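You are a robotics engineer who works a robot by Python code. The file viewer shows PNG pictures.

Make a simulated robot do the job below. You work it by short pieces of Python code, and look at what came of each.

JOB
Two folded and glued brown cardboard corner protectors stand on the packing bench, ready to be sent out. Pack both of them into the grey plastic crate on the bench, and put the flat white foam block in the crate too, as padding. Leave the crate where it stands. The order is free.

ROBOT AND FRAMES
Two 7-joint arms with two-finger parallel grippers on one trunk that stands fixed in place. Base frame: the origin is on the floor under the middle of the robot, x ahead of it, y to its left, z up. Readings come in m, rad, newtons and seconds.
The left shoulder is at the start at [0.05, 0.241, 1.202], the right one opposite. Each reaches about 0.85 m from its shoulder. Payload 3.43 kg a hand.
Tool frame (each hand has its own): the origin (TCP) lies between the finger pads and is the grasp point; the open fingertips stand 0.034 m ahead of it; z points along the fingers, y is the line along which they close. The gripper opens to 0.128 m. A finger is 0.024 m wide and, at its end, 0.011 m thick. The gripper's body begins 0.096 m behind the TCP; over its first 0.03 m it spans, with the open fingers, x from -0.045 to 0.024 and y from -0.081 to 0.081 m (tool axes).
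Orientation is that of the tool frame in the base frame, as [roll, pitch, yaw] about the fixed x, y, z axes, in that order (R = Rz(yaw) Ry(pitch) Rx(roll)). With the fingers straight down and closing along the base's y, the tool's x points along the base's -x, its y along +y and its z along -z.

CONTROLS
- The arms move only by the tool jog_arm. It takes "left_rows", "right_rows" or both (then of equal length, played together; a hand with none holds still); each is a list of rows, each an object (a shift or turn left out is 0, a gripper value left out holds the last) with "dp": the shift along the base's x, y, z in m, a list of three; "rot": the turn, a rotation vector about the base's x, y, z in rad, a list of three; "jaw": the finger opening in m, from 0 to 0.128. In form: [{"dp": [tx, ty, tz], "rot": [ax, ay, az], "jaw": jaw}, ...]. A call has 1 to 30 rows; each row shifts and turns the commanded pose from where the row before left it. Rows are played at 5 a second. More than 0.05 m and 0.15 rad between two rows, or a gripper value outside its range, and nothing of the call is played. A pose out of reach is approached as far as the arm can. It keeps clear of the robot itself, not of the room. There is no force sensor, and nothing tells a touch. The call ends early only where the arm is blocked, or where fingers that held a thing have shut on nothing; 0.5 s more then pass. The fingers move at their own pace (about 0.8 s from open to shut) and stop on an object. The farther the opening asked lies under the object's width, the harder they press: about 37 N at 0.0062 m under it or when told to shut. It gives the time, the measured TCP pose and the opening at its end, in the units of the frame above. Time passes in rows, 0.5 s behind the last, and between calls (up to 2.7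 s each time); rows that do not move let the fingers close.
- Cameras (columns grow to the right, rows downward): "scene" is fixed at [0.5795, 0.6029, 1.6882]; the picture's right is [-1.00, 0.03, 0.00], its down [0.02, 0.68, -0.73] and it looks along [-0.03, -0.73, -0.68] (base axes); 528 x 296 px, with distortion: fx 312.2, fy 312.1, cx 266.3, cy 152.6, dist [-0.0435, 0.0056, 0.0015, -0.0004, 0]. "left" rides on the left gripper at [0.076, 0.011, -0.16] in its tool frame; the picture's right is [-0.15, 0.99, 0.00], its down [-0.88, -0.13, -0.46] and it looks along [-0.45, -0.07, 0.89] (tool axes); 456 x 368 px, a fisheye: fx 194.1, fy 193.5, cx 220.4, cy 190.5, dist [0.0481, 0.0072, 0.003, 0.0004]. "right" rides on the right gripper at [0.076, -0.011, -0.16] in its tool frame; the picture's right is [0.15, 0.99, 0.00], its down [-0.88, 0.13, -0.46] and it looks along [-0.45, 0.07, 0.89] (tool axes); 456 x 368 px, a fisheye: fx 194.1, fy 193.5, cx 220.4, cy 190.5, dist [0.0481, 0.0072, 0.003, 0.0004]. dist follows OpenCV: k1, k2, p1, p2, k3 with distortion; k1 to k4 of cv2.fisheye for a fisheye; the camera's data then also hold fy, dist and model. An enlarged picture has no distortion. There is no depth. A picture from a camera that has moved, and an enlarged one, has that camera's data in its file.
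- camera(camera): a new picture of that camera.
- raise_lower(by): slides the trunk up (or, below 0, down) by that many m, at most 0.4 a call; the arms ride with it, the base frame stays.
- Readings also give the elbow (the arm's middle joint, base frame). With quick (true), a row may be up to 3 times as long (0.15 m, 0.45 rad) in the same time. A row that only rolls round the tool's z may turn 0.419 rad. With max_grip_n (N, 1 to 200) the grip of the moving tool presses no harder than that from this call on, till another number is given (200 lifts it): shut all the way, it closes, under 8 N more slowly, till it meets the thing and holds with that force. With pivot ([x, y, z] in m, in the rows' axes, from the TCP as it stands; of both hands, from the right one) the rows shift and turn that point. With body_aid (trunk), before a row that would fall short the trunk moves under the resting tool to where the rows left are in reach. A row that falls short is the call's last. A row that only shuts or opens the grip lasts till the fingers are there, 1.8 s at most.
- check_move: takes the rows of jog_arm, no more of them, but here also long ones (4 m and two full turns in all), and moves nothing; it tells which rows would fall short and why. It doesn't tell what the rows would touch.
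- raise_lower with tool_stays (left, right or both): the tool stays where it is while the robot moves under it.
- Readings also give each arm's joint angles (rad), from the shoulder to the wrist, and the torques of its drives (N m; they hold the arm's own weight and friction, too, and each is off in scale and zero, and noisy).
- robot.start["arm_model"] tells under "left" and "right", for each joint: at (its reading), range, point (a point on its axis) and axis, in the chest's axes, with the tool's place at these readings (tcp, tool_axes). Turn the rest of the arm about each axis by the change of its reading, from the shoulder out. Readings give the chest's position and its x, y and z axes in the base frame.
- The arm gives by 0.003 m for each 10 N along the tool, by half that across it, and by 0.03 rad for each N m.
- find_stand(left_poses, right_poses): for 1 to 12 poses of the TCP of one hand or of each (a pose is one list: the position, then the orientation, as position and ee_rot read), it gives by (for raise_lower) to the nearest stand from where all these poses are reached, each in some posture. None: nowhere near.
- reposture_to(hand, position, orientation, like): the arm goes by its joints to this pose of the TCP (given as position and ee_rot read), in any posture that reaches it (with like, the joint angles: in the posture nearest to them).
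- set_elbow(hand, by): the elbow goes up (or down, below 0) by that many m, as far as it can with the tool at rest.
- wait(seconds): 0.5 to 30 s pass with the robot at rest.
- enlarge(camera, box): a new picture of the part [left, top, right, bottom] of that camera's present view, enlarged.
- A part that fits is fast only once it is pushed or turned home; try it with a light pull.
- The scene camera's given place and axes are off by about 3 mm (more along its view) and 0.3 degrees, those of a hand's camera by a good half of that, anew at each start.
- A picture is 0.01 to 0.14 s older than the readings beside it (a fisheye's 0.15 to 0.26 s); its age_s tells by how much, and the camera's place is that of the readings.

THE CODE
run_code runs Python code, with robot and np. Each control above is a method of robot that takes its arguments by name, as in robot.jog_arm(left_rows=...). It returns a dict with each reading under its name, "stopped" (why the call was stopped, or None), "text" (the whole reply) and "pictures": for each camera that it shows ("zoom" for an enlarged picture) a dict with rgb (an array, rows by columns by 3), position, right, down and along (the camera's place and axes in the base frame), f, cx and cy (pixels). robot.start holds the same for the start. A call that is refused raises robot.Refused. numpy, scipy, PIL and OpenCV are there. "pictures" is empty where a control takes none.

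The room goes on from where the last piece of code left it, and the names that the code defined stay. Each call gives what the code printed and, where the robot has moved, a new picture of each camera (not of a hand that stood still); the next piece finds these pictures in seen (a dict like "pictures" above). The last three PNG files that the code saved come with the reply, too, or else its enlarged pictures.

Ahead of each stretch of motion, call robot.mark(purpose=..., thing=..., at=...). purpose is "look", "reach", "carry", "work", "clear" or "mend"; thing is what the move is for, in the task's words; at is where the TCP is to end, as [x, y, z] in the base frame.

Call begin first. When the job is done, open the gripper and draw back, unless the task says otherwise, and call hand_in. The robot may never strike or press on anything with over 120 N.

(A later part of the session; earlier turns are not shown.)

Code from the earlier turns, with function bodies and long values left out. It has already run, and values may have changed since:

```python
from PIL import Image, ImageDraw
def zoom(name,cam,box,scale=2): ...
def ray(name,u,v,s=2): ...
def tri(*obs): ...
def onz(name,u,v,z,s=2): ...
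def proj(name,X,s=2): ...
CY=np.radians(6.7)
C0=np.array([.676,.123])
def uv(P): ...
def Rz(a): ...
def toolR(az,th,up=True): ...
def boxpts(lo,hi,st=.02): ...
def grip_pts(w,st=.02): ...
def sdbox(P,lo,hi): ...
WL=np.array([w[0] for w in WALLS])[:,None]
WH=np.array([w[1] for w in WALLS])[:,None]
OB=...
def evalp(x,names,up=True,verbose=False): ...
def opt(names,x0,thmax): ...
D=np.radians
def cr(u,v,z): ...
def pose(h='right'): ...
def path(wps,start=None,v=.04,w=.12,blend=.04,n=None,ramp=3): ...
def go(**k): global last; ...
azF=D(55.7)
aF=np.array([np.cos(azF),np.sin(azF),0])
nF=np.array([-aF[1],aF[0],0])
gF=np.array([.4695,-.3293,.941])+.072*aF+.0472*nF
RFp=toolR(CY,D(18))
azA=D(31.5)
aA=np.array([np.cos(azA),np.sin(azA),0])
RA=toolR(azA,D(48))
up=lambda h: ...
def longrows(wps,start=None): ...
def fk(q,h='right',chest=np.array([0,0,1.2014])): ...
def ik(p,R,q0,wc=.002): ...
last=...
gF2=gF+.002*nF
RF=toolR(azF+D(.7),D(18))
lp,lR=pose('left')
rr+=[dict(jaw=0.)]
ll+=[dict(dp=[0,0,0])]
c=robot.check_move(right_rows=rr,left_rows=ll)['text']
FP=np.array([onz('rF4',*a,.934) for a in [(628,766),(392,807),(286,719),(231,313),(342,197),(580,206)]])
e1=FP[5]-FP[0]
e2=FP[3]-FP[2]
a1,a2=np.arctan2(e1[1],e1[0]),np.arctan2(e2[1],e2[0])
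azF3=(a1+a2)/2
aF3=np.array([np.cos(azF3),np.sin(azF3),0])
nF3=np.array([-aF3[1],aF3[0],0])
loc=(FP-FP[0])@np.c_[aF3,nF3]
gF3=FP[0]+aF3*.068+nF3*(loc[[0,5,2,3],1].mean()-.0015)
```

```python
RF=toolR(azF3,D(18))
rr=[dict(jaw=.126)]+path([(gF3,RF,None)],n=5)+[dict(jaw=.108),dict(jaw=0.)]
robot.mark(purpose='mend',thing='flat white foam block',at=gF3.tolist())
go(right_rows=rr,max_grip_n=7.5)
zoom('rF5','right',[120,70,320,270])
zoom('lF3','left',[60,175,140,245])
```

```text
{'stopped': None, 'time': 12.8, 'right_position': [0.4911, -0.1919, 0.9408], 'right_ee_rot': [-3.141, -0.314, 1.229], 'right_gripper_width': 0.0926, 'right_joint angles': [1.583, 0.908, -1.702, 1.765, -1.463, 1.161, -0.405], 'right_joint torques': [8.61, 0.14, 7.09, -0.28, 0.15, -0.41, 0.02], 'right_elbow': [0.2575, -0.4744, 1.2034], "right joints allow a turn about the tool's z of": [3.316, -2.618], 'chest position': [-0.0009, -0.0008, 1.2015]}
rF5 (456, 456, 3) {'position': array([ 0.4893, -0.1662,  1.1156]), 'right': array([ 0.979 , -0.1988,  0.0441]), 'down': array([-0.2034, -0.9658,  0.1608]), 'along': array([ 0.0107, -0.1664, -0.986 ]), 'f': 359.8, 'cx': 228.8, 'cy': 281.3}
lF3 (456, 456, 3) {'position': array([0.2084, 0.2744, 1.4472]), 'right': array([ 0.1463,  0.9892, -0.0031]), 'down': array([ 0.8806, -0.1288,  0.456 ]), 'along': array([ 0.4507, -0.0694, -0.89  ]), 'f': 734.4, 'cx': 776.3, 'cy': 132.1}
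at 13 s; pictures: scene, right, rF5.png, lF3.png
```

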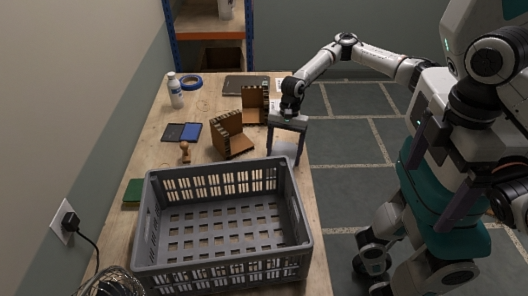

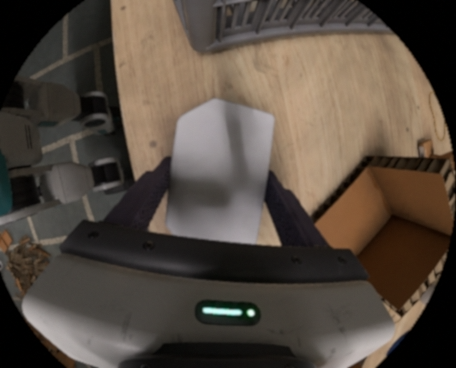

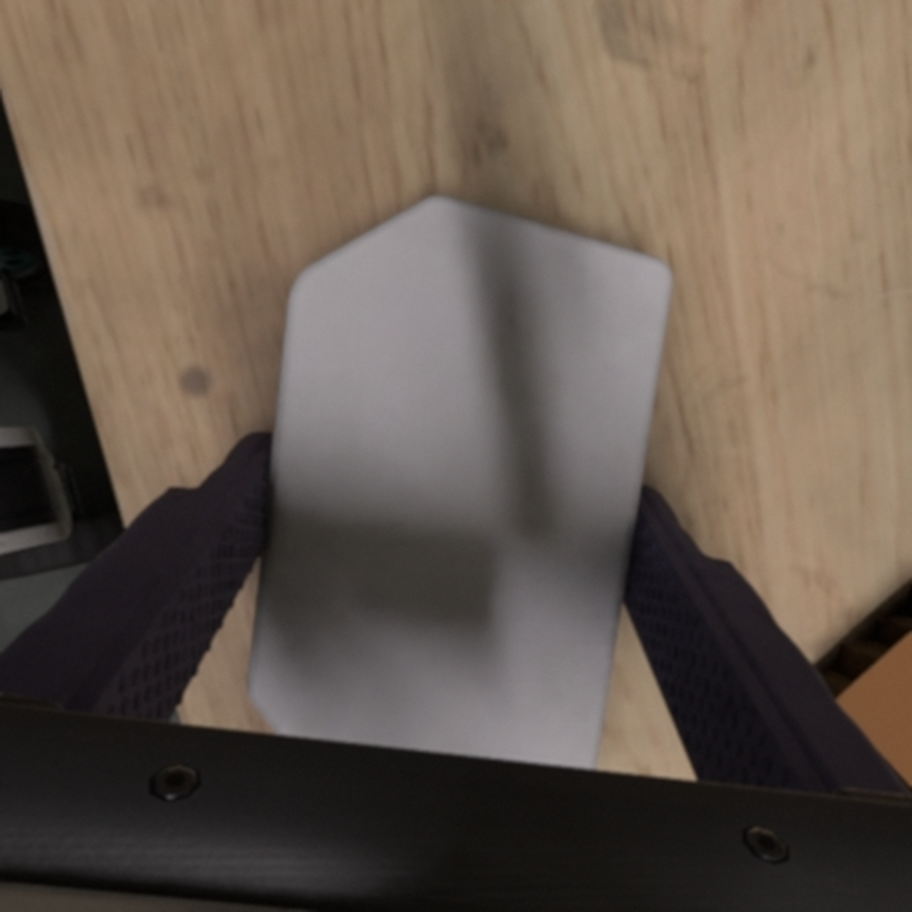

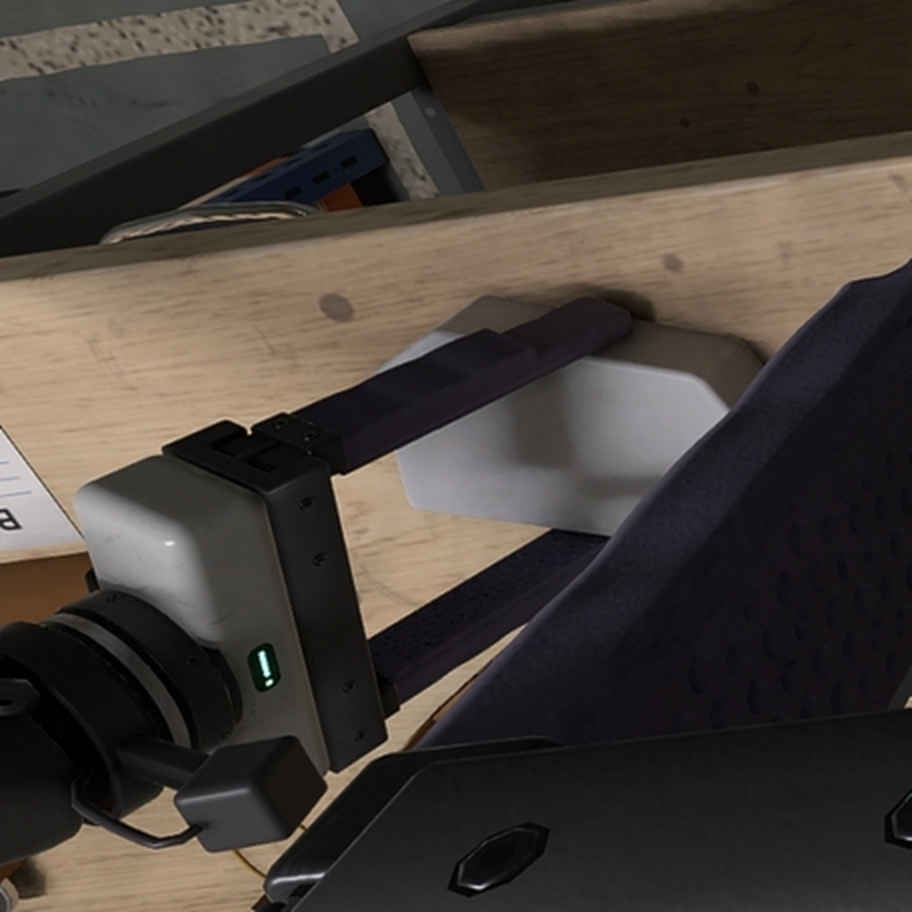

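```python
p,R=pose()
def overlay(name,segs,out=None,s=2):
    im=Image.open(name+'.png').convert('RGB');d=ImageDraw.Draw(im)
    for S in segs: d.line([tuple(proj(name,X,s)) for X in S],fill=(255,0,0),width=1)
    im.save(out or name+'_o.png')
segs=[[p+R@[x,y,z] for x,y in [(-.026,-.081),(.026,-.081),(.026,.081),(-.026,.081),(-.026,-.081)]] for z in(-.096,-.125,-.16)]
overlay('lF3',segs)
zoom('sF3','scene',[255,95,325,160]);overlay('sF3',segs)
Rc=Rz(CY)
def tocr(P): return (P-np.r_[C0,0])@Rc
def clear(objT=None,w=.1):
    g=grip_pts(w,.01);o=[]
    for q,Q in path.out:
        Q=Q.as_matrix()
        a=sdbox(tocr(g@Q.T+q),WL,WH).min();b=sdbox(tocr(objT@Q.T+q),WL,WH).min() if objT is not None else 0
        o.append((round(a*1000),round(b*1000)))
    return o
foamT=(boxpts((-.075,-.048,-.041),(.085,.048,-.006),.01)@Rz(azF3).T)@R
pF=cr(-.08,-.047,.951)
rr=path([(p+up(.19),RF,None),(cr(-.1,-.17,1.15),toolR(D(32),D(18)),None),(cr(-.085,-.047,1.145),RFp,None),(pF+up(.085),RFp,None)],blend=.05)
print(len(rr),clear(foamT));print(robot.check_move(right_rows=rr)['text'])
```

```text
sF3 (296, 528, 3) {'position': array([0.5795, 0.6029, 1.6882]), 'right': array([-0.9994,  0.0343,  0.    ]), 'down': array([ 0.0234,  0.6818, -0.7311]), 'along': array([-0.0251, -0.7307, -0.6822]), 'f': 1416.3, 'cx': 156.0, 'cy': 262.5}
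20 [(90, 45), (95, 45), (106, 45), (108, 45), (108, 45), (108, 45), (102, 39), (87, 30), (62, 26), (47, 29), (39, 32), (40, 35), (47, 37), (52, 38), (41, 36), (38, 35), (33, 33), (33, 33), (26, 35), (26, 36), (26, 36)]
every row is in reach
at 13 s; pictures: scene, lF3_o.png, sF3.png, sF3_o.png
```

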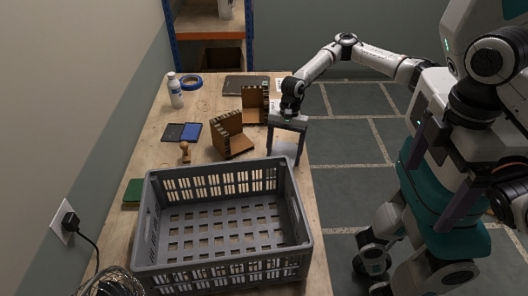

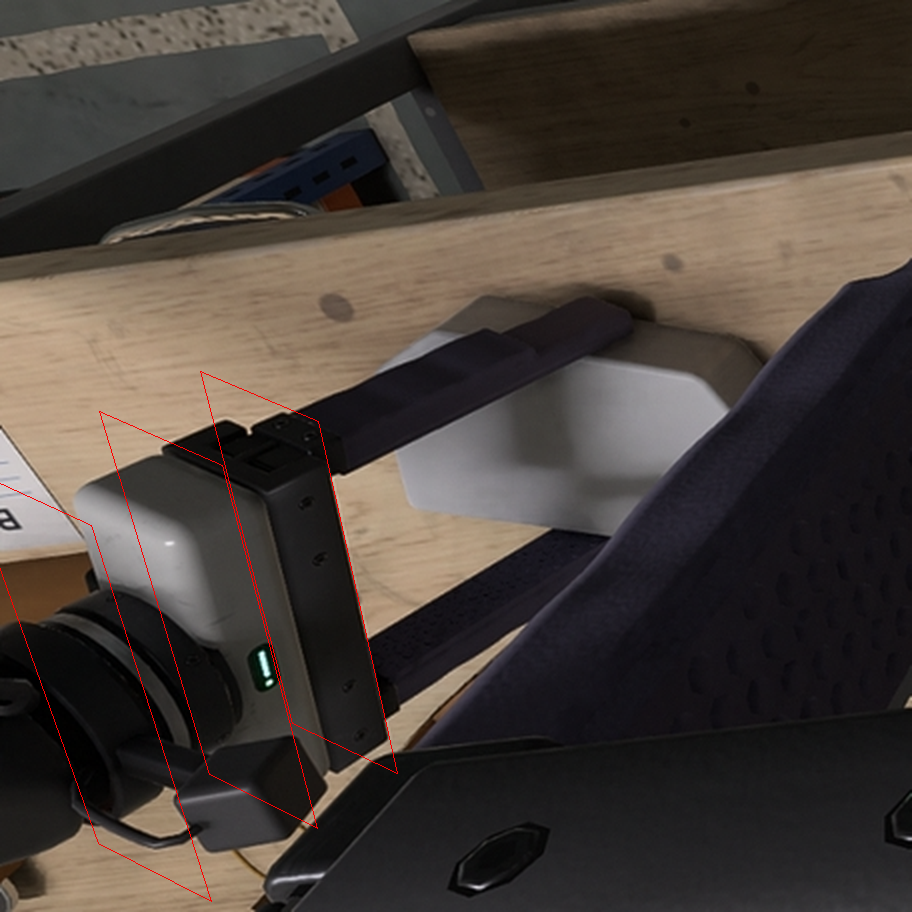

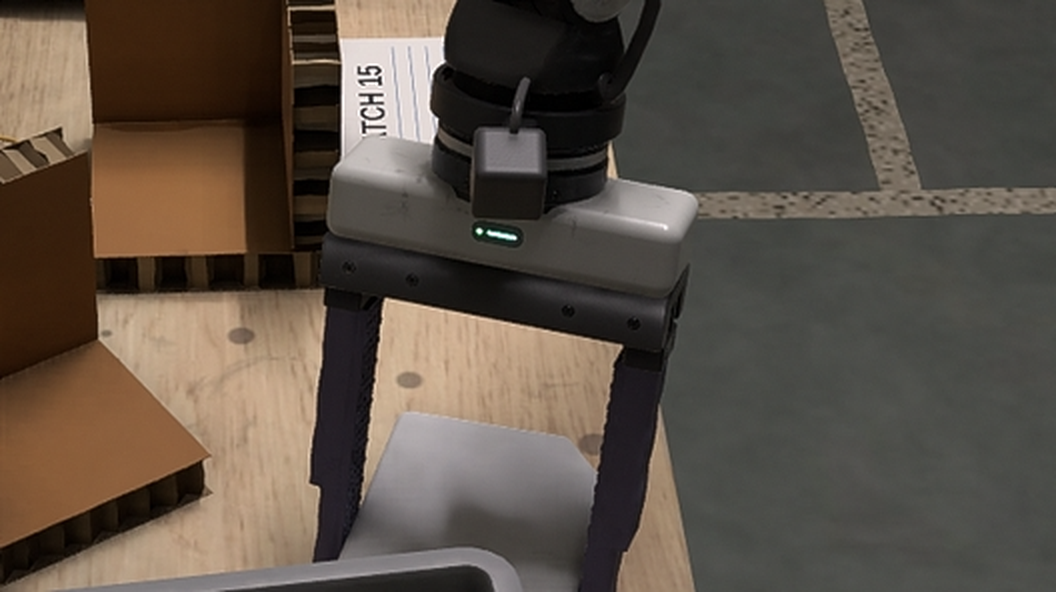

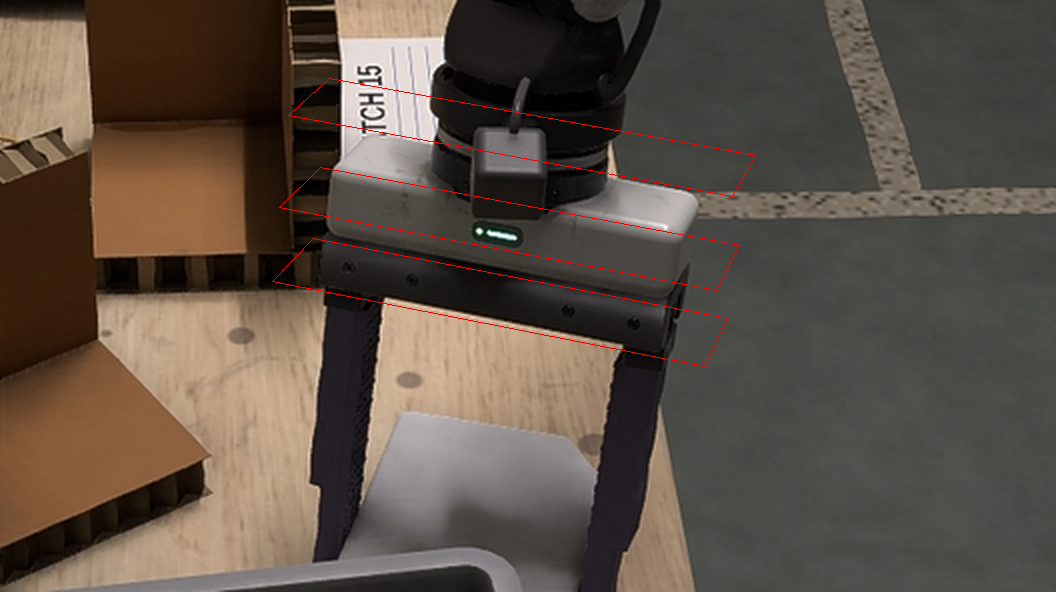

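```python
pF=cr(-.08,-.056,.951)
rr=path([(p+up(.19),RF,None),(cr(-.1,-.17,1.15),toolR(D(32),D(18)),None),(cr(-.085,-.05,1.145),RFp,None),(pF+up(.06),RFp,None)],blend=.05,v=.035)
print(len(rr),clear(foamT,.094))
robot.mark(purpose='carry',thing='flat white foam block',at=pF.tolist())
go(right_rows=rr)
zoom('rF6','right',[90,50,360,270])
zoom('sF4','scene',[215,130,325,260])
def cratesegs():
    return [[cr(a,b,z) for a,b in [(-.191,-.141),(.191,-.141),(.191,.141),(-.191,.141),(-.191,-.141)]] for z in (.91,1.07)]
overlay('rF6',cratesegs())
```

```text
22 [(90, 45), (94, 45), (104, 45), (108, 45), (108, 45), (108, 45), (107, 44), (98, 34), (81, 28), (58, 26), (46, 30), (39, 33), (41, 36), (48, 37), (48, 37), (41, 36), (36, 32), (31, 32), (31, 31), (22, 31), (21, 31), (20, 30), (20, 30)]
{'stopped': None, 'time': 17.6, 'right_position': [0.602, 0.0582, 1.0117], 'right_ee_rot': [3.138, -0.315, 0.118], 'right_gripper_width': 0.0925, 'right_joint angles': [1.772, -0.096, -1.822, 0.941, -1.501, 1.279, 0.927], 'right_joint torques': [11.25, 1.77, 5.34, -2.28, -0.31, -0.27, 0.0], 'right_elbow': [0.3507, -0.1929, 1.2574], "right joints allow a turn about the tool's z of": [2.094, -3.84], 'chest position': [-0.0009, -0.0008, 1.2013]}
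rF6 (456, 456, 3) {'position': array([0.6261, 0.0731, 1.1866]), 'right': array([ 0.2568, -0.9654,  0.0446]), 'down': array([-0.9557, -0.2469,  0.1603]), 'along': array([-0.1437, -0.0838, -0.9861]), 'f': 232.9, 'cx': 217.0, 'cy': 288.8}
sF4 (296, 528, 3) {'position': array([0.5795, 0.6029, 1.6882]), 'right': array([-0.9994,  0.0343,  0.    ]), 'down': array([ 0.0234,  0.6818, -0.7311]), 'along': array([-0.0251, -0.7307, -0.6822]), 'f': 707.7, 'cx': 255.4, 'cy': 51.3}
at 18 s; pictures: scene, right, rF6.png, sF4.png, rF6_o.png
```

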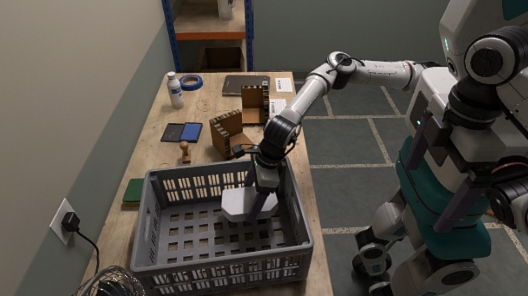

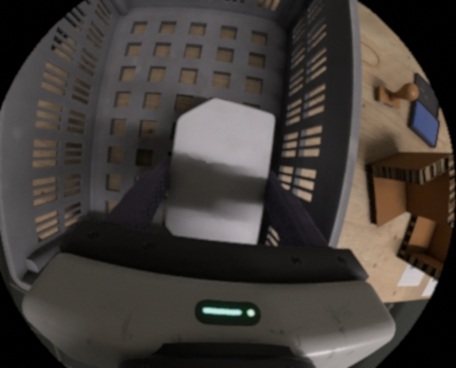

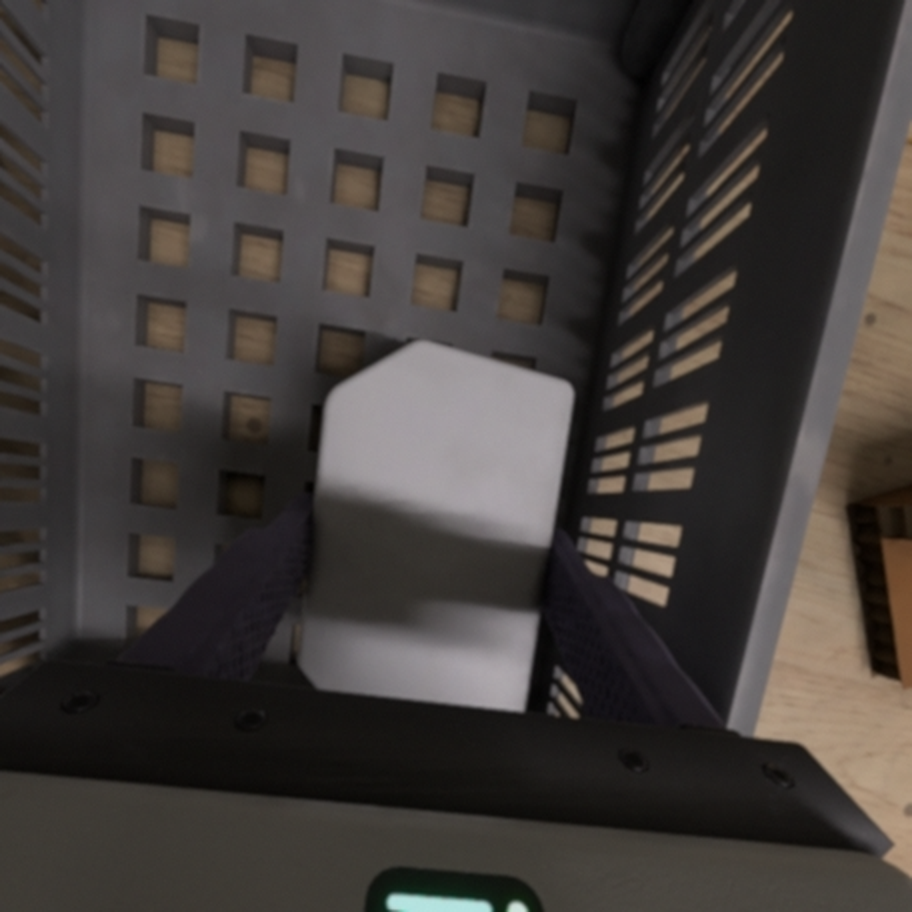

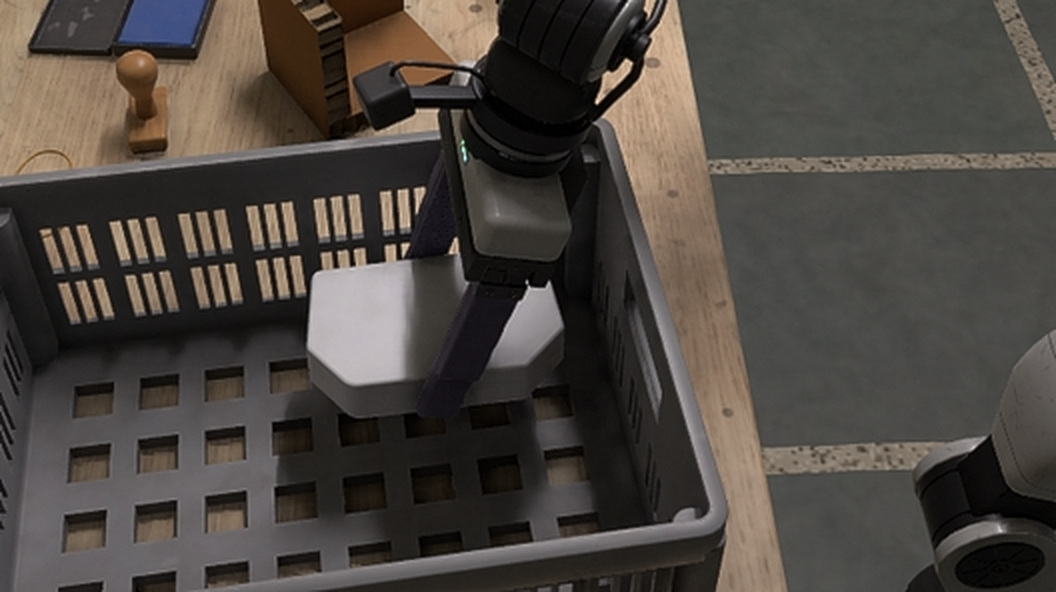

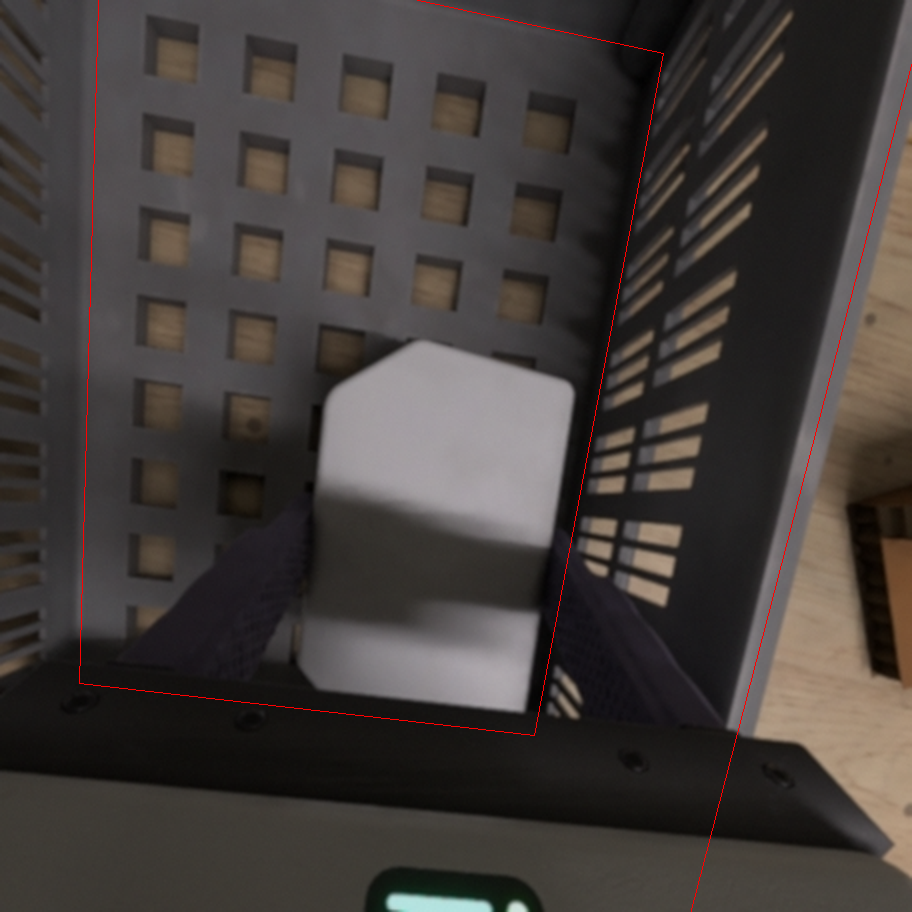

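```python
go(right_rows=path([(pF,RFp,None)],n=5))
robot.mark(purpose='clear',thing='flat white foam block',at=(pF+up(.18)).tolist())
go(right_rows=[dict(jaw=.106)])
zoom('rF7','right',[90,50,360,270])
```

```text
{'stopped': None, 'time': 19.0, 'right_position': [0.6048, 0.0571, 0.9531], 'right_ee_rot': [3.138, -0.317, 0.118], 'right_gripper_width': 0.0925, 'right_joint angles': [1.674, -0.108, -1.874, 0.934, -1.559, 1.19, 0.953], 'right_joint torques': [8.73, 0.6, 4.05, -1.25, -0.1, -0.56, 0.06], 'right_elbow': [0.3575, -0.1894, 1.2277], "right joints allow a turn about the tool's z of": [1.92, -3.84], 'chest position': [-0.0014, -0.0009, 1.2014]}
{'stopped': None, 'time': 19.9, 'right_position': [0.6043, 0.0589, 0.9496], 'right_ee_rot': [3.138, -0.317, 0.119], 'right_gripper_width': 0.1057, 'right_joint angles': [1.67, -0.106, -1.878, 0.937, -1.562, 1.185, 0.958], 'right_joint torques': [11.63, 1.08, 5.32, -1.89, -0.38, -0.32, 0.07], 'right_elbow': [0.3574, -0.1911, 1.2278], "right joints allow a turn about the tool's z of": [1.92, -3.84], 'chest position': [-0.001, -0.0008, 1.2013]}
rF7 (456, 456, 3) {'position': array([0.6251, 0.0724, 1.1257]), 'right': array([ 0.2552, -0.9658,  0.047 ]), 'down': array([-0.9563, -0.2449,  0.1594]), 'along': array([-0.1424, -0.0857, -0.9861]), 'f': 232.9, 'cx': 217.0, 'cy': 288.8}
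at 20 s; pictures: scene, right, rF7.png
```

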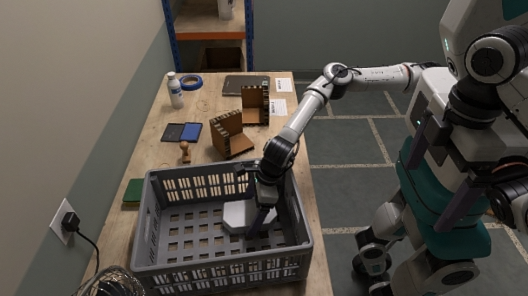

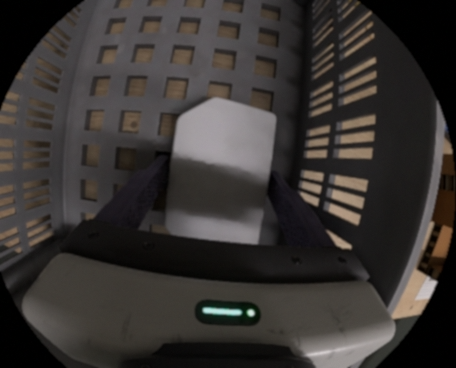

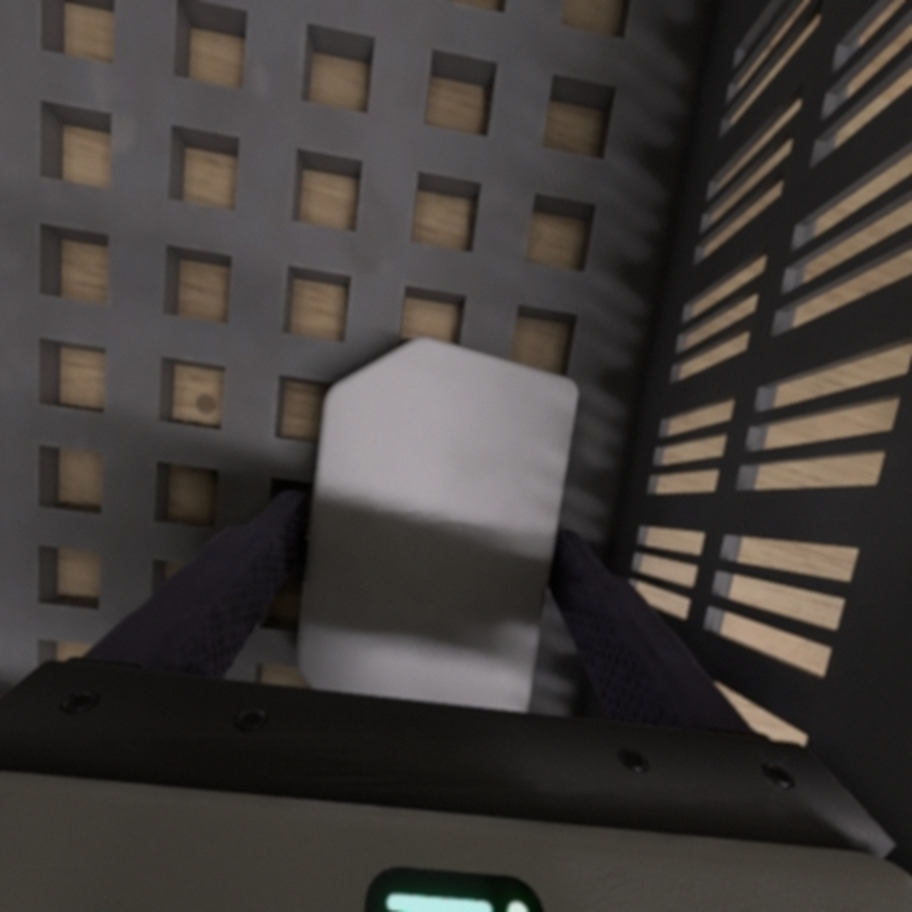

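```python
print([uv(onz('rF7',*a,.944)) for a in [(298,668),(325,390),(420,336),(579,380),(528,710)]])
p,R=pose()
top=cr(-.085,-.058,1.125)
r1=path([(top,RFp,None)],ramp=2);print(clear(None,.106))
gA=np.array([.6428,-.3455,1.003])+.03*aA
preA=gA+up(.075)-.02*aA
r2=path([(cr(-.075,-.2,1.145),toolR(D(16),D(30)),.08),(preA+up(.04),RA,.06),(preA,RA,.06)],start=(top,RFp));print(len(r2),clear(None,.1))
c=robot.check_move(right_rows=r1+r2)['text'];print(c)
if c.startswith('every'):
    go(right_rows=r1)
    robot.mark(purpose='reach',thing='first cardboard corner protector',at=gA.tolist())
    go(right_rows=r2)
    zoom('rA2','right',[110,70,310,250])
```

```text
[array([-0.128 , -0.0076]), array([-0.0204, -0.0072]), array([ 0.0035, -0.0391]), array([-0.0026, -0.1002]), array([-0.1345, -0.1037])]
[(5, 0), (5, 0), (4, 0), (14, 0), (13, 0), (20, 0), (21, 0), (27, 0)]
15 [(29, 0), (24, 0), (23, 0), (28, 0), (53, 0), (37, 0), (38, 0), (55, 0), (85, 0), (118, 0), (152, 0), (187, 0), (217, 0), (232, 0), (234, 0), (234, 0)]
every row is in reach
{'stopped': None, 'time': 21.7, 'right_position': [0.597, 0.0539, 1.1265], 'right_ee_rot': [-3.139, -0.31, 0.118], 'right_gripper_width': 0.1057, 'right_joint angles': [1.948, -0.124, -1.733, 0.82, -1.381, 1.463, 0.815], 'right_joint torques': [11.0, 2.49, 4.54, -2.6, -0.36, -0.31, 0.07], 'right_elbow': [0.334, -0.1829, 1.3097], "right joints allow a turn about the tool's z of": [2.269, -3.84], 'chest position': [-0.0009, -0.0008, 1.2013]}
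{'stopped': None, 'time': 25.2, 'right_position': [0.6499, -0.3414, 1.0802], 'right_ee_rot': [-3.133, -0.835, 0.547], 'right_gripper_width': 0.0607, 'right_joint angles': [1.676, 1.087, -1.609, 1.396, -1.281, 0.829, -0.333], 'right_joint torques': [8.59, -1.47, 7.67, -0.87, 0.36, -1.01, -0.02], 'right_elbow': [0.2109, -0.5049, 1.2186], "right joints allow a turn about the tool's z of": [3.665, -2.618], 'chest position': [-0.0005, -0.0006, 1.2017]}
rA2 (456, 456, 3) {'position': array([ 0.5885, -0.3671,  1.2427]), 'right': array([ 0.6054, -0.7894,  0.1019]), 'down': array([-0.7217, -0.5983, -0.3483]), 'along': array([ 0.3359,  0.1373, -0.9318]), 'f': 358.6, 'cx': 256.0, 'cy': 305.4}
at 25 s; pictures: scene, right, rA2.png
```

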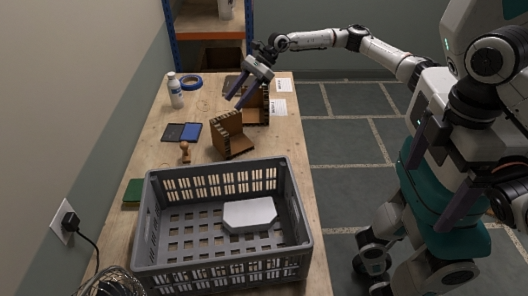

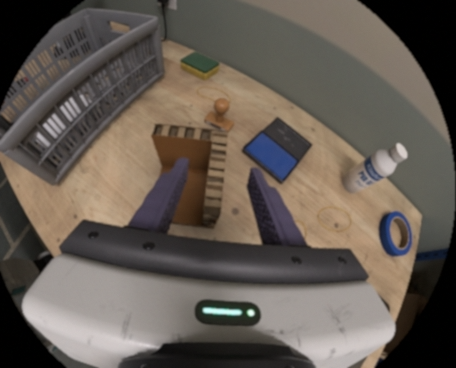

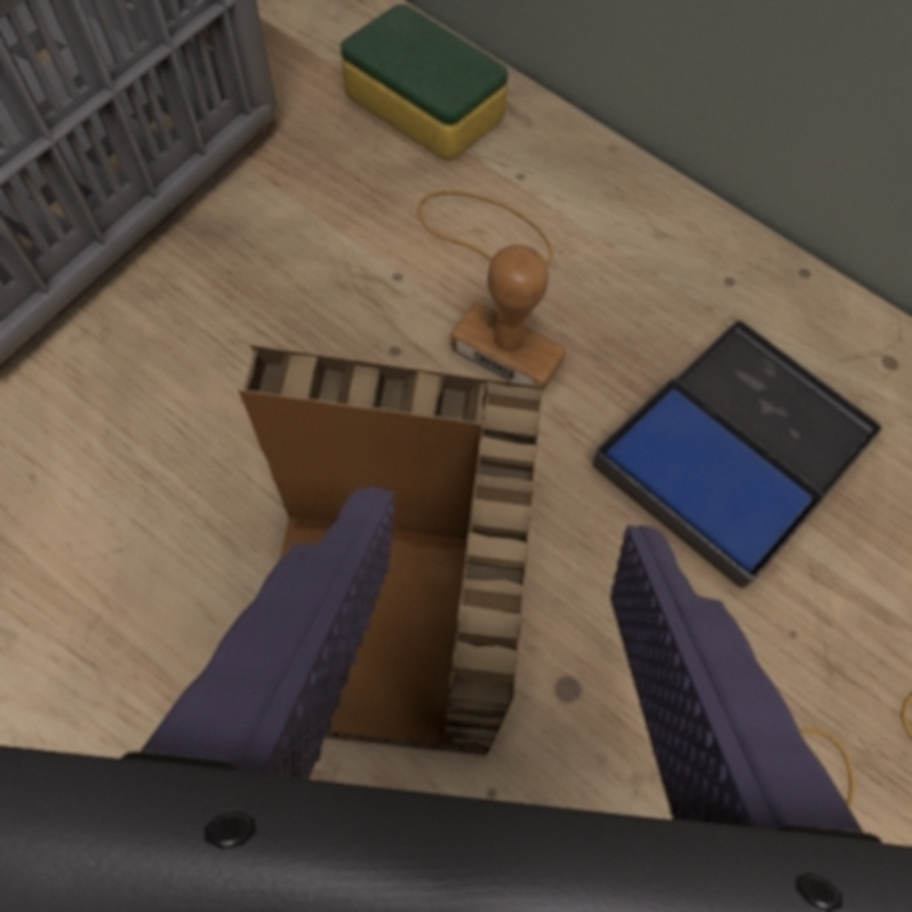

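```python
nA=np.array([-aA[1],aA[0],0])
for a in [(541,388),(485,380),(511,712),(447,704),(251,346),(241,392)]:
    P=onz('rA2',*a,1.02);print(P,round((P-gA)@aA,4),round((P-gA)@nA,4))
p,R=pose()
for t in [(.012,-.0303,.034),(-.012,-.0303,.034),(.012,.0303,.034),(-.012,.0303,.034)]: print(t,np.round(proj('rA2',p+R@t),1))
_gp=grip_pts
def grip_pts(w,st=.02):
    g=_gp(w,st);m=g[:,2]<-.0959;h=max(.067,w/2+.018);g[m,1]=np.clip(g[m,1],-h,h);return g
```

```text
[ 0.7474 -0.2877  1.02  ] 0.0894 -0.0054
[ 0.736  -0.2696  1.02  ] 0.0891 0.016
[ 0.6415 -0.3546  1.02  ] -0.0359 -0.0071
[ 0.6308 -0.3373  1.02  ] -0.0359 0.0133
[ 0.6898 -0.1957  1.02  ] 0.0883 0.1032
[ 0.6729 -0.2075  1.02  ] 0.0678 0.1019
(0.012, -0.0303, 0.034) [412.  491.6]
(-0.012, -0.0303, 0.034) [405.1 570.2]
(0.012, 0.0303, 0.034) [626.3 522.2]
(-0.012, 0.0303, 0.034) [608.7 597.8]
at 25 s; pictures: none, as the robot has not moved
```

```python
gA2=gA+.0007*nA-.002*aA
robot.mark(purpose='reach',thing='first cardboard corner protector',at=gA2.tolist())
go(right_rows=path([(gA2,RA,.04)],n=6)+[dict(jaw=0.)],max_grip_n=7.5)
zoom('rA3','right',[90,60,310,250])
zoom('sA3','scene',[200,85,290,165])
```

```text
{'stopped': None, 'time': 28.2, 'right_position': [0.6671, -0.33, 1.003], 'right_ee_rot': [-3.134, -0.839, 0.545], 'right_gripper_width': 0.0209, 'right_joint angles': [1.545, 1.025, -1.667, 1.337, -1.258, 0.649, -0.398], 'right_joint torques': [9.54, -0.05, 7.28, -0.7, 0.22, -0.89, 0.05], 'right_elbow': [0.2286, -0.4976, 1.1958], "right joints allow a turn about the tool's z of": [3.84, -2.618], 'chest position': [-0.0002, 0.0004, 1.202]}
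rA3 (456, 456, 3) {'position': array([ 0.6048, -0.3564,  1.1649]), 'right': array([ 0.5992, -0.7938,  0.1043]), 'down': array([-0.7242, -0.5929, -0.3522]), 'along': array([ 0.3414,  0.1356, -0.9301]), 'f': 308.5, 'cx': 279.7, 'cy': 312.0}
sA3 (296, 528, 3) {'position': array([0.5795, 0.6029, 1.6882]), 'right': array([-0.9994,  0.0343,  0.    ]), 'down': array([ 0.0234,  0.6818, -0.7311]), 'along': array([-0.0251, -0.7307, -0.6822]), 'f': 1150.3, 'cx': 342.9, 'cy': 250.5}
at 28 s; pictures: scene, right, rA3.png, sA3.png
```

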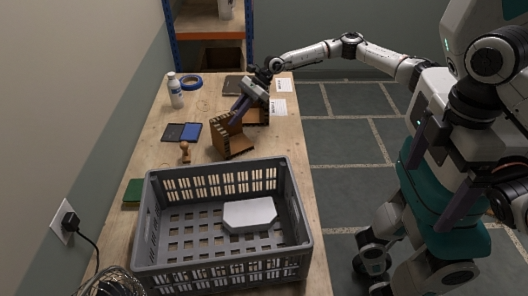

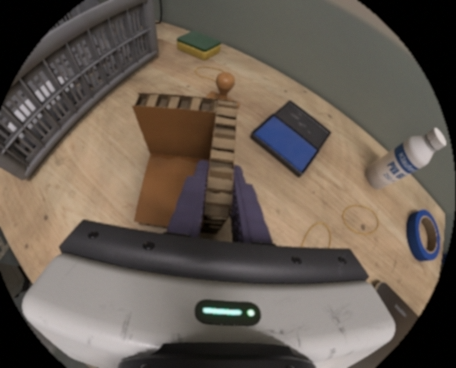

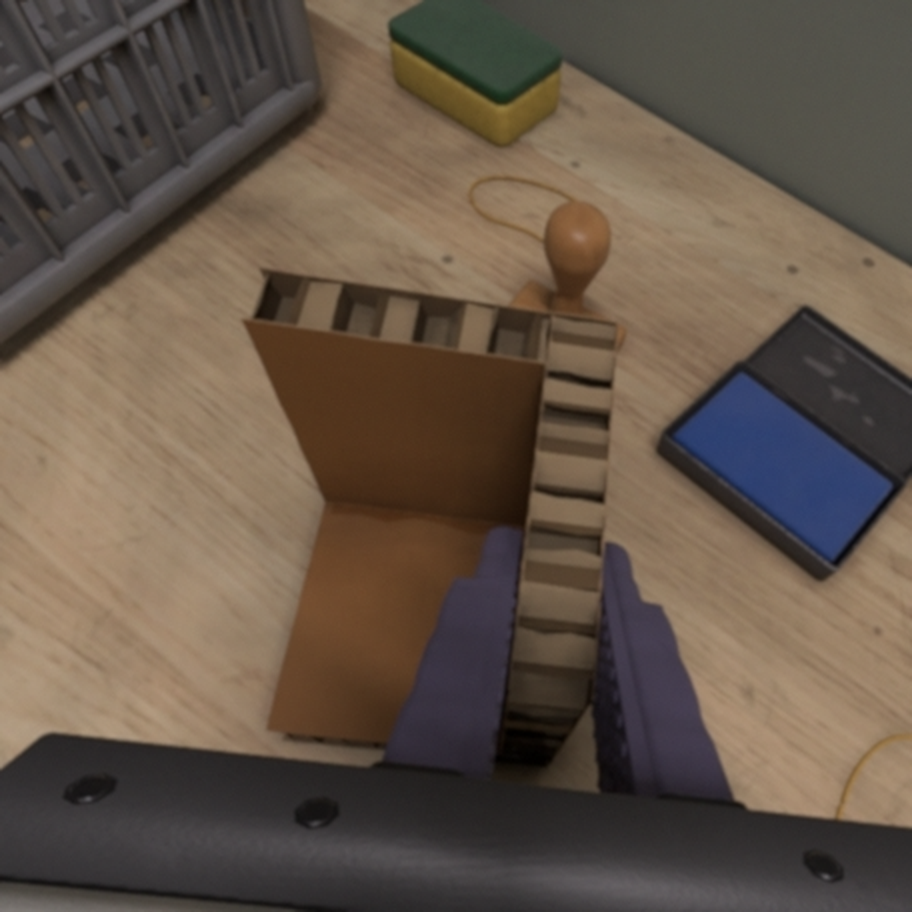

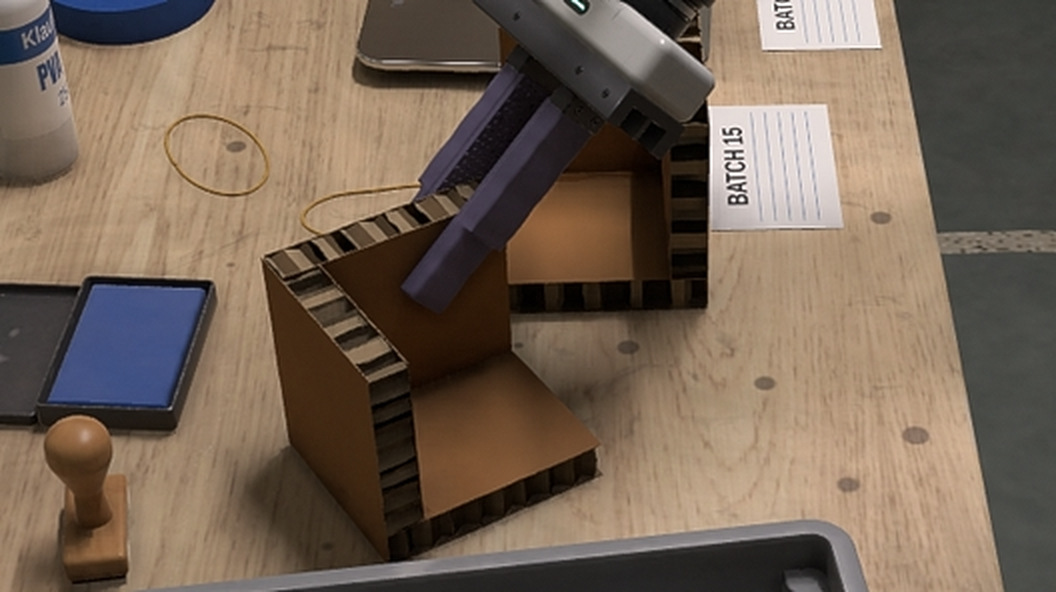

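```python
p,R=pose()
AT=(np.vstack([boxpts(a,b,.01) for a,b in OB['A']['bx']])-[.031,0,.103])@Rz(azA).T@R
RAp=Rz(CY+D(8)-azA)@R;pA=cr(.053,-.036,1.013)
rr=path([(p+up(.2)+[-.01,.02,0],R,None),(cr(.005,-.036,1.208),RAp,None),(cr(.045,-.036,1.11),RAp,None),(pA+up(.05),RAp,None)],blend=.05,v=.035)
print(len(rr),clear(AT,.021))
c=robot.check_move(right_rows=rr+[dict(dp=[0,0,-.05])])['text'];print(c)
if c.startswith('every') and min(min(a) for a in clear(AT,.021))>=18:
    robot.mark(purpose='carry',thing='first cardboard corner protector',at=pA.tolist())
    go(right_rows=rr,max_grip_n=14)
    zoom('rA4','right',[90,60,310,250])
    zoom('sA4','scene',[150,130,325,270])
```

```text
25 [(258, 165), (258, 165), (258, 163), (256, 160), (252, 156), (252, 153), (255, 149), (255, 140), (242, 123), (218, 96), (189, 67), (162, 41), (139, 32), (119, 32), (107, 33), (105, 33), (105, 34), (107, 40), (116, 63), (119, 80), (112, 66), (97, 64), (82, 59), (68, 52), (53, 49), (46, 47)]
every row is in reach
{'stopped': None, 'time': 33.6, 'right_position': [0.733, 0.092, 1.0618], 'right_ee_rot': [-3.134, -0.84, 0.249], 'right_gripper_width': 0.0205, 'right_joint angles': [1.709, -0.194, -1.852, 0.675, -1.831, 0.827, 0.84], 'right_joint torques': [12.01, 0.54, 4.53, -2.85, -0.46, -0.77, 0.01], 'right_elbow': [0.3493, -0.1626, 1.239], "right joints allow a turn about the tool's z of": [2.269, -3.84], 'chest position': [0.0006, -0.0002, 1.2008]}
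rA4 (456, 456, 3) {'position': array([0.6646, 0.0878, 1.2239]), 'right': array([ 0.3443, -0.9332,  0.1039]), 'down': array([-0.8653, -0.3583, -0.3506]), 'along': array([ 0.3644,  0.0307, -0.9307]), 'f': 308.5, 'cx': 279.7, 'cy': 312.0}
sA4 (296, 528, 3) {'position': array([0.5795, 0.6029, 1.6882]), 'right': array([-0.9994,  0.0343,  0.    ]), 'down': array([ 0.0234,  0.6818, -0.7311]), 'along': array([-0.0251, -0.7307, -0.6822]), 'f': 654.4, 'cx': 325.1, 'cy': 47.6}
at 34 s; pictures: scene, right, rA4.png, sA4.png
```

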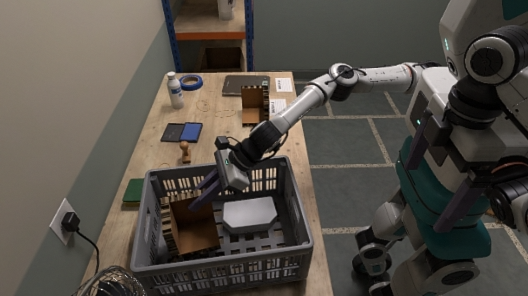

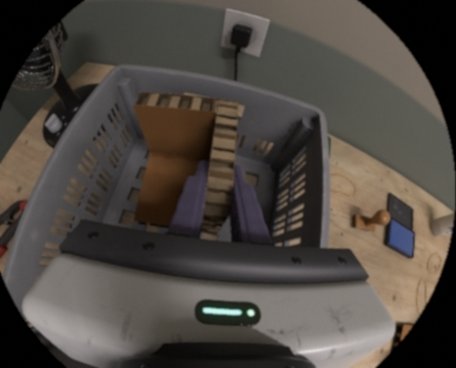

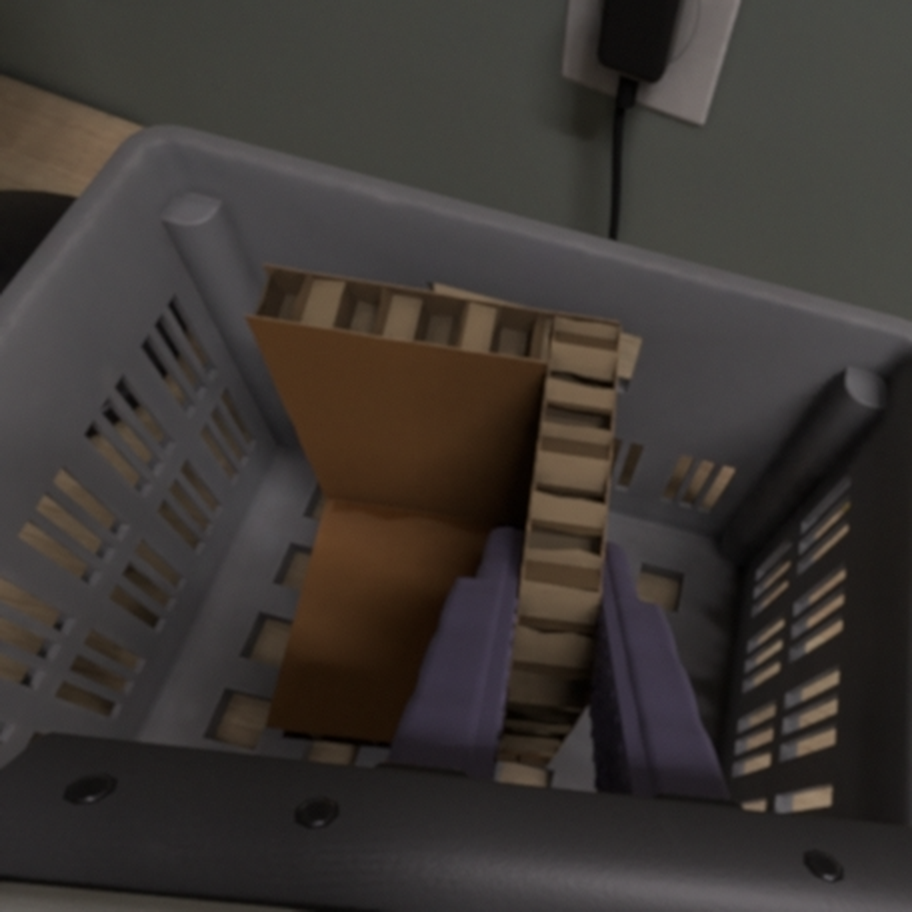

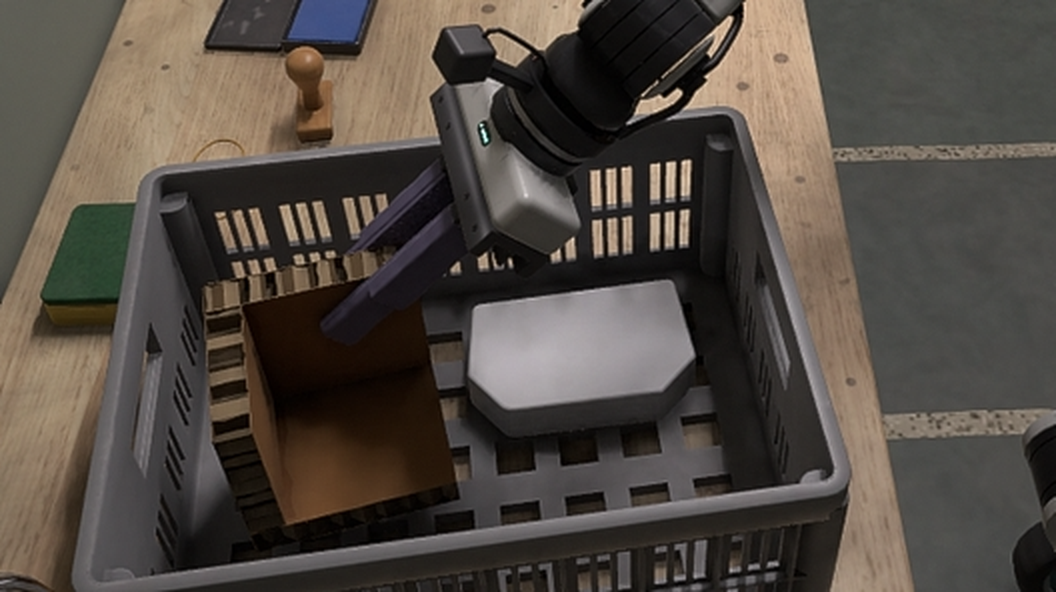

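```python
p,R=pose()
rr=path([(np.r_[p[:2],1.0132],R,None)],n=5);print(clear(AT,.04))
go(right_rows=rr)
topA=cr(0.,-.05,1.135)
robot.mark(purpose='clear',thing='first cardboard corner protector',at=topA.tolist())
go(right_rows=[dict(jaw=.055)])
zoom('rA5','right',[90,60,310,250])
zoom('sA5','scene',[150,130,325,270])
```

```text
[(44, 47), (40, 47), (32, 47), (25, 47), (23, 47), (23, 47)]
{'stopped': None, 'time': 34.8, 'right_position': [0.7321, 0.0928, 1.0146], 'right_ee_rot': [-3.135, -0.84, 0.251], 'right_gripper_width': 0.0205, 'right_joint angles': [1.63, -0.204, -1.897, 0.665, -1.894, 0.761, 0.899], 'right_joint torques': [10.7, 0.09, 3.74, -2.47, -0.4, -0.51, 0.07], 'right_elbow': [0.3476, -0.1601, 1.2131], "right joints allow a turn about the tool's z of": [2.094, -3.84], 'chest position': [0.0003, -0.0003, 1.2008]}
{'stopped': None, 'time': 35.6, 'right_position': [0.732, 0.0921, 1.0118], 'right_ee_rot': [-3.135, -0.84, 0.251], 'right_gripper_width': 0.0546, 'right_joint angles': [1.628, -0.204, -1.899, 0.667, -1.895, 0.761, 0.901], 'right_joint torques': [12.23, 0.96, 4.32, -2.31, -0.58, -0.68, 0.04], 'right_elbow': [0.3476, -0.1601, 1.2131], "right joints allow a turn about the tool's z of": [2.094, -3.84], 'chest position': [0.0004, -0.0003, 1.2007]}
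rA5 (456, 456, 3) {'position': array([0.6644, 0.0866, 1.1771]), 'right': array([ 0.3447, -0.9329,  0.104 ]), 'down': array([-0.8642, -0.3586, -0.3529]), 'along': array([ 0.3665,  0.0318, -0.9299]), 'f': 308.5, 'cx': 279.7, 'cy': 312.0}
sA5 (296, 528, 3) {'position': array([0.5795, 0.6029, 1.6882]), 'right': array([-0.9994,  0.0343,  0.    ]), 'down': array([ 0.0234,  0.6818, -0.7311]), 'along': array([-0.0251, -0.7307, -0.6822]), 'f': 654.4, 'cx': 325.1, 'cy': 47.6}
at 36 s; pictures: scene, right, rA5.png, sA5.png
```

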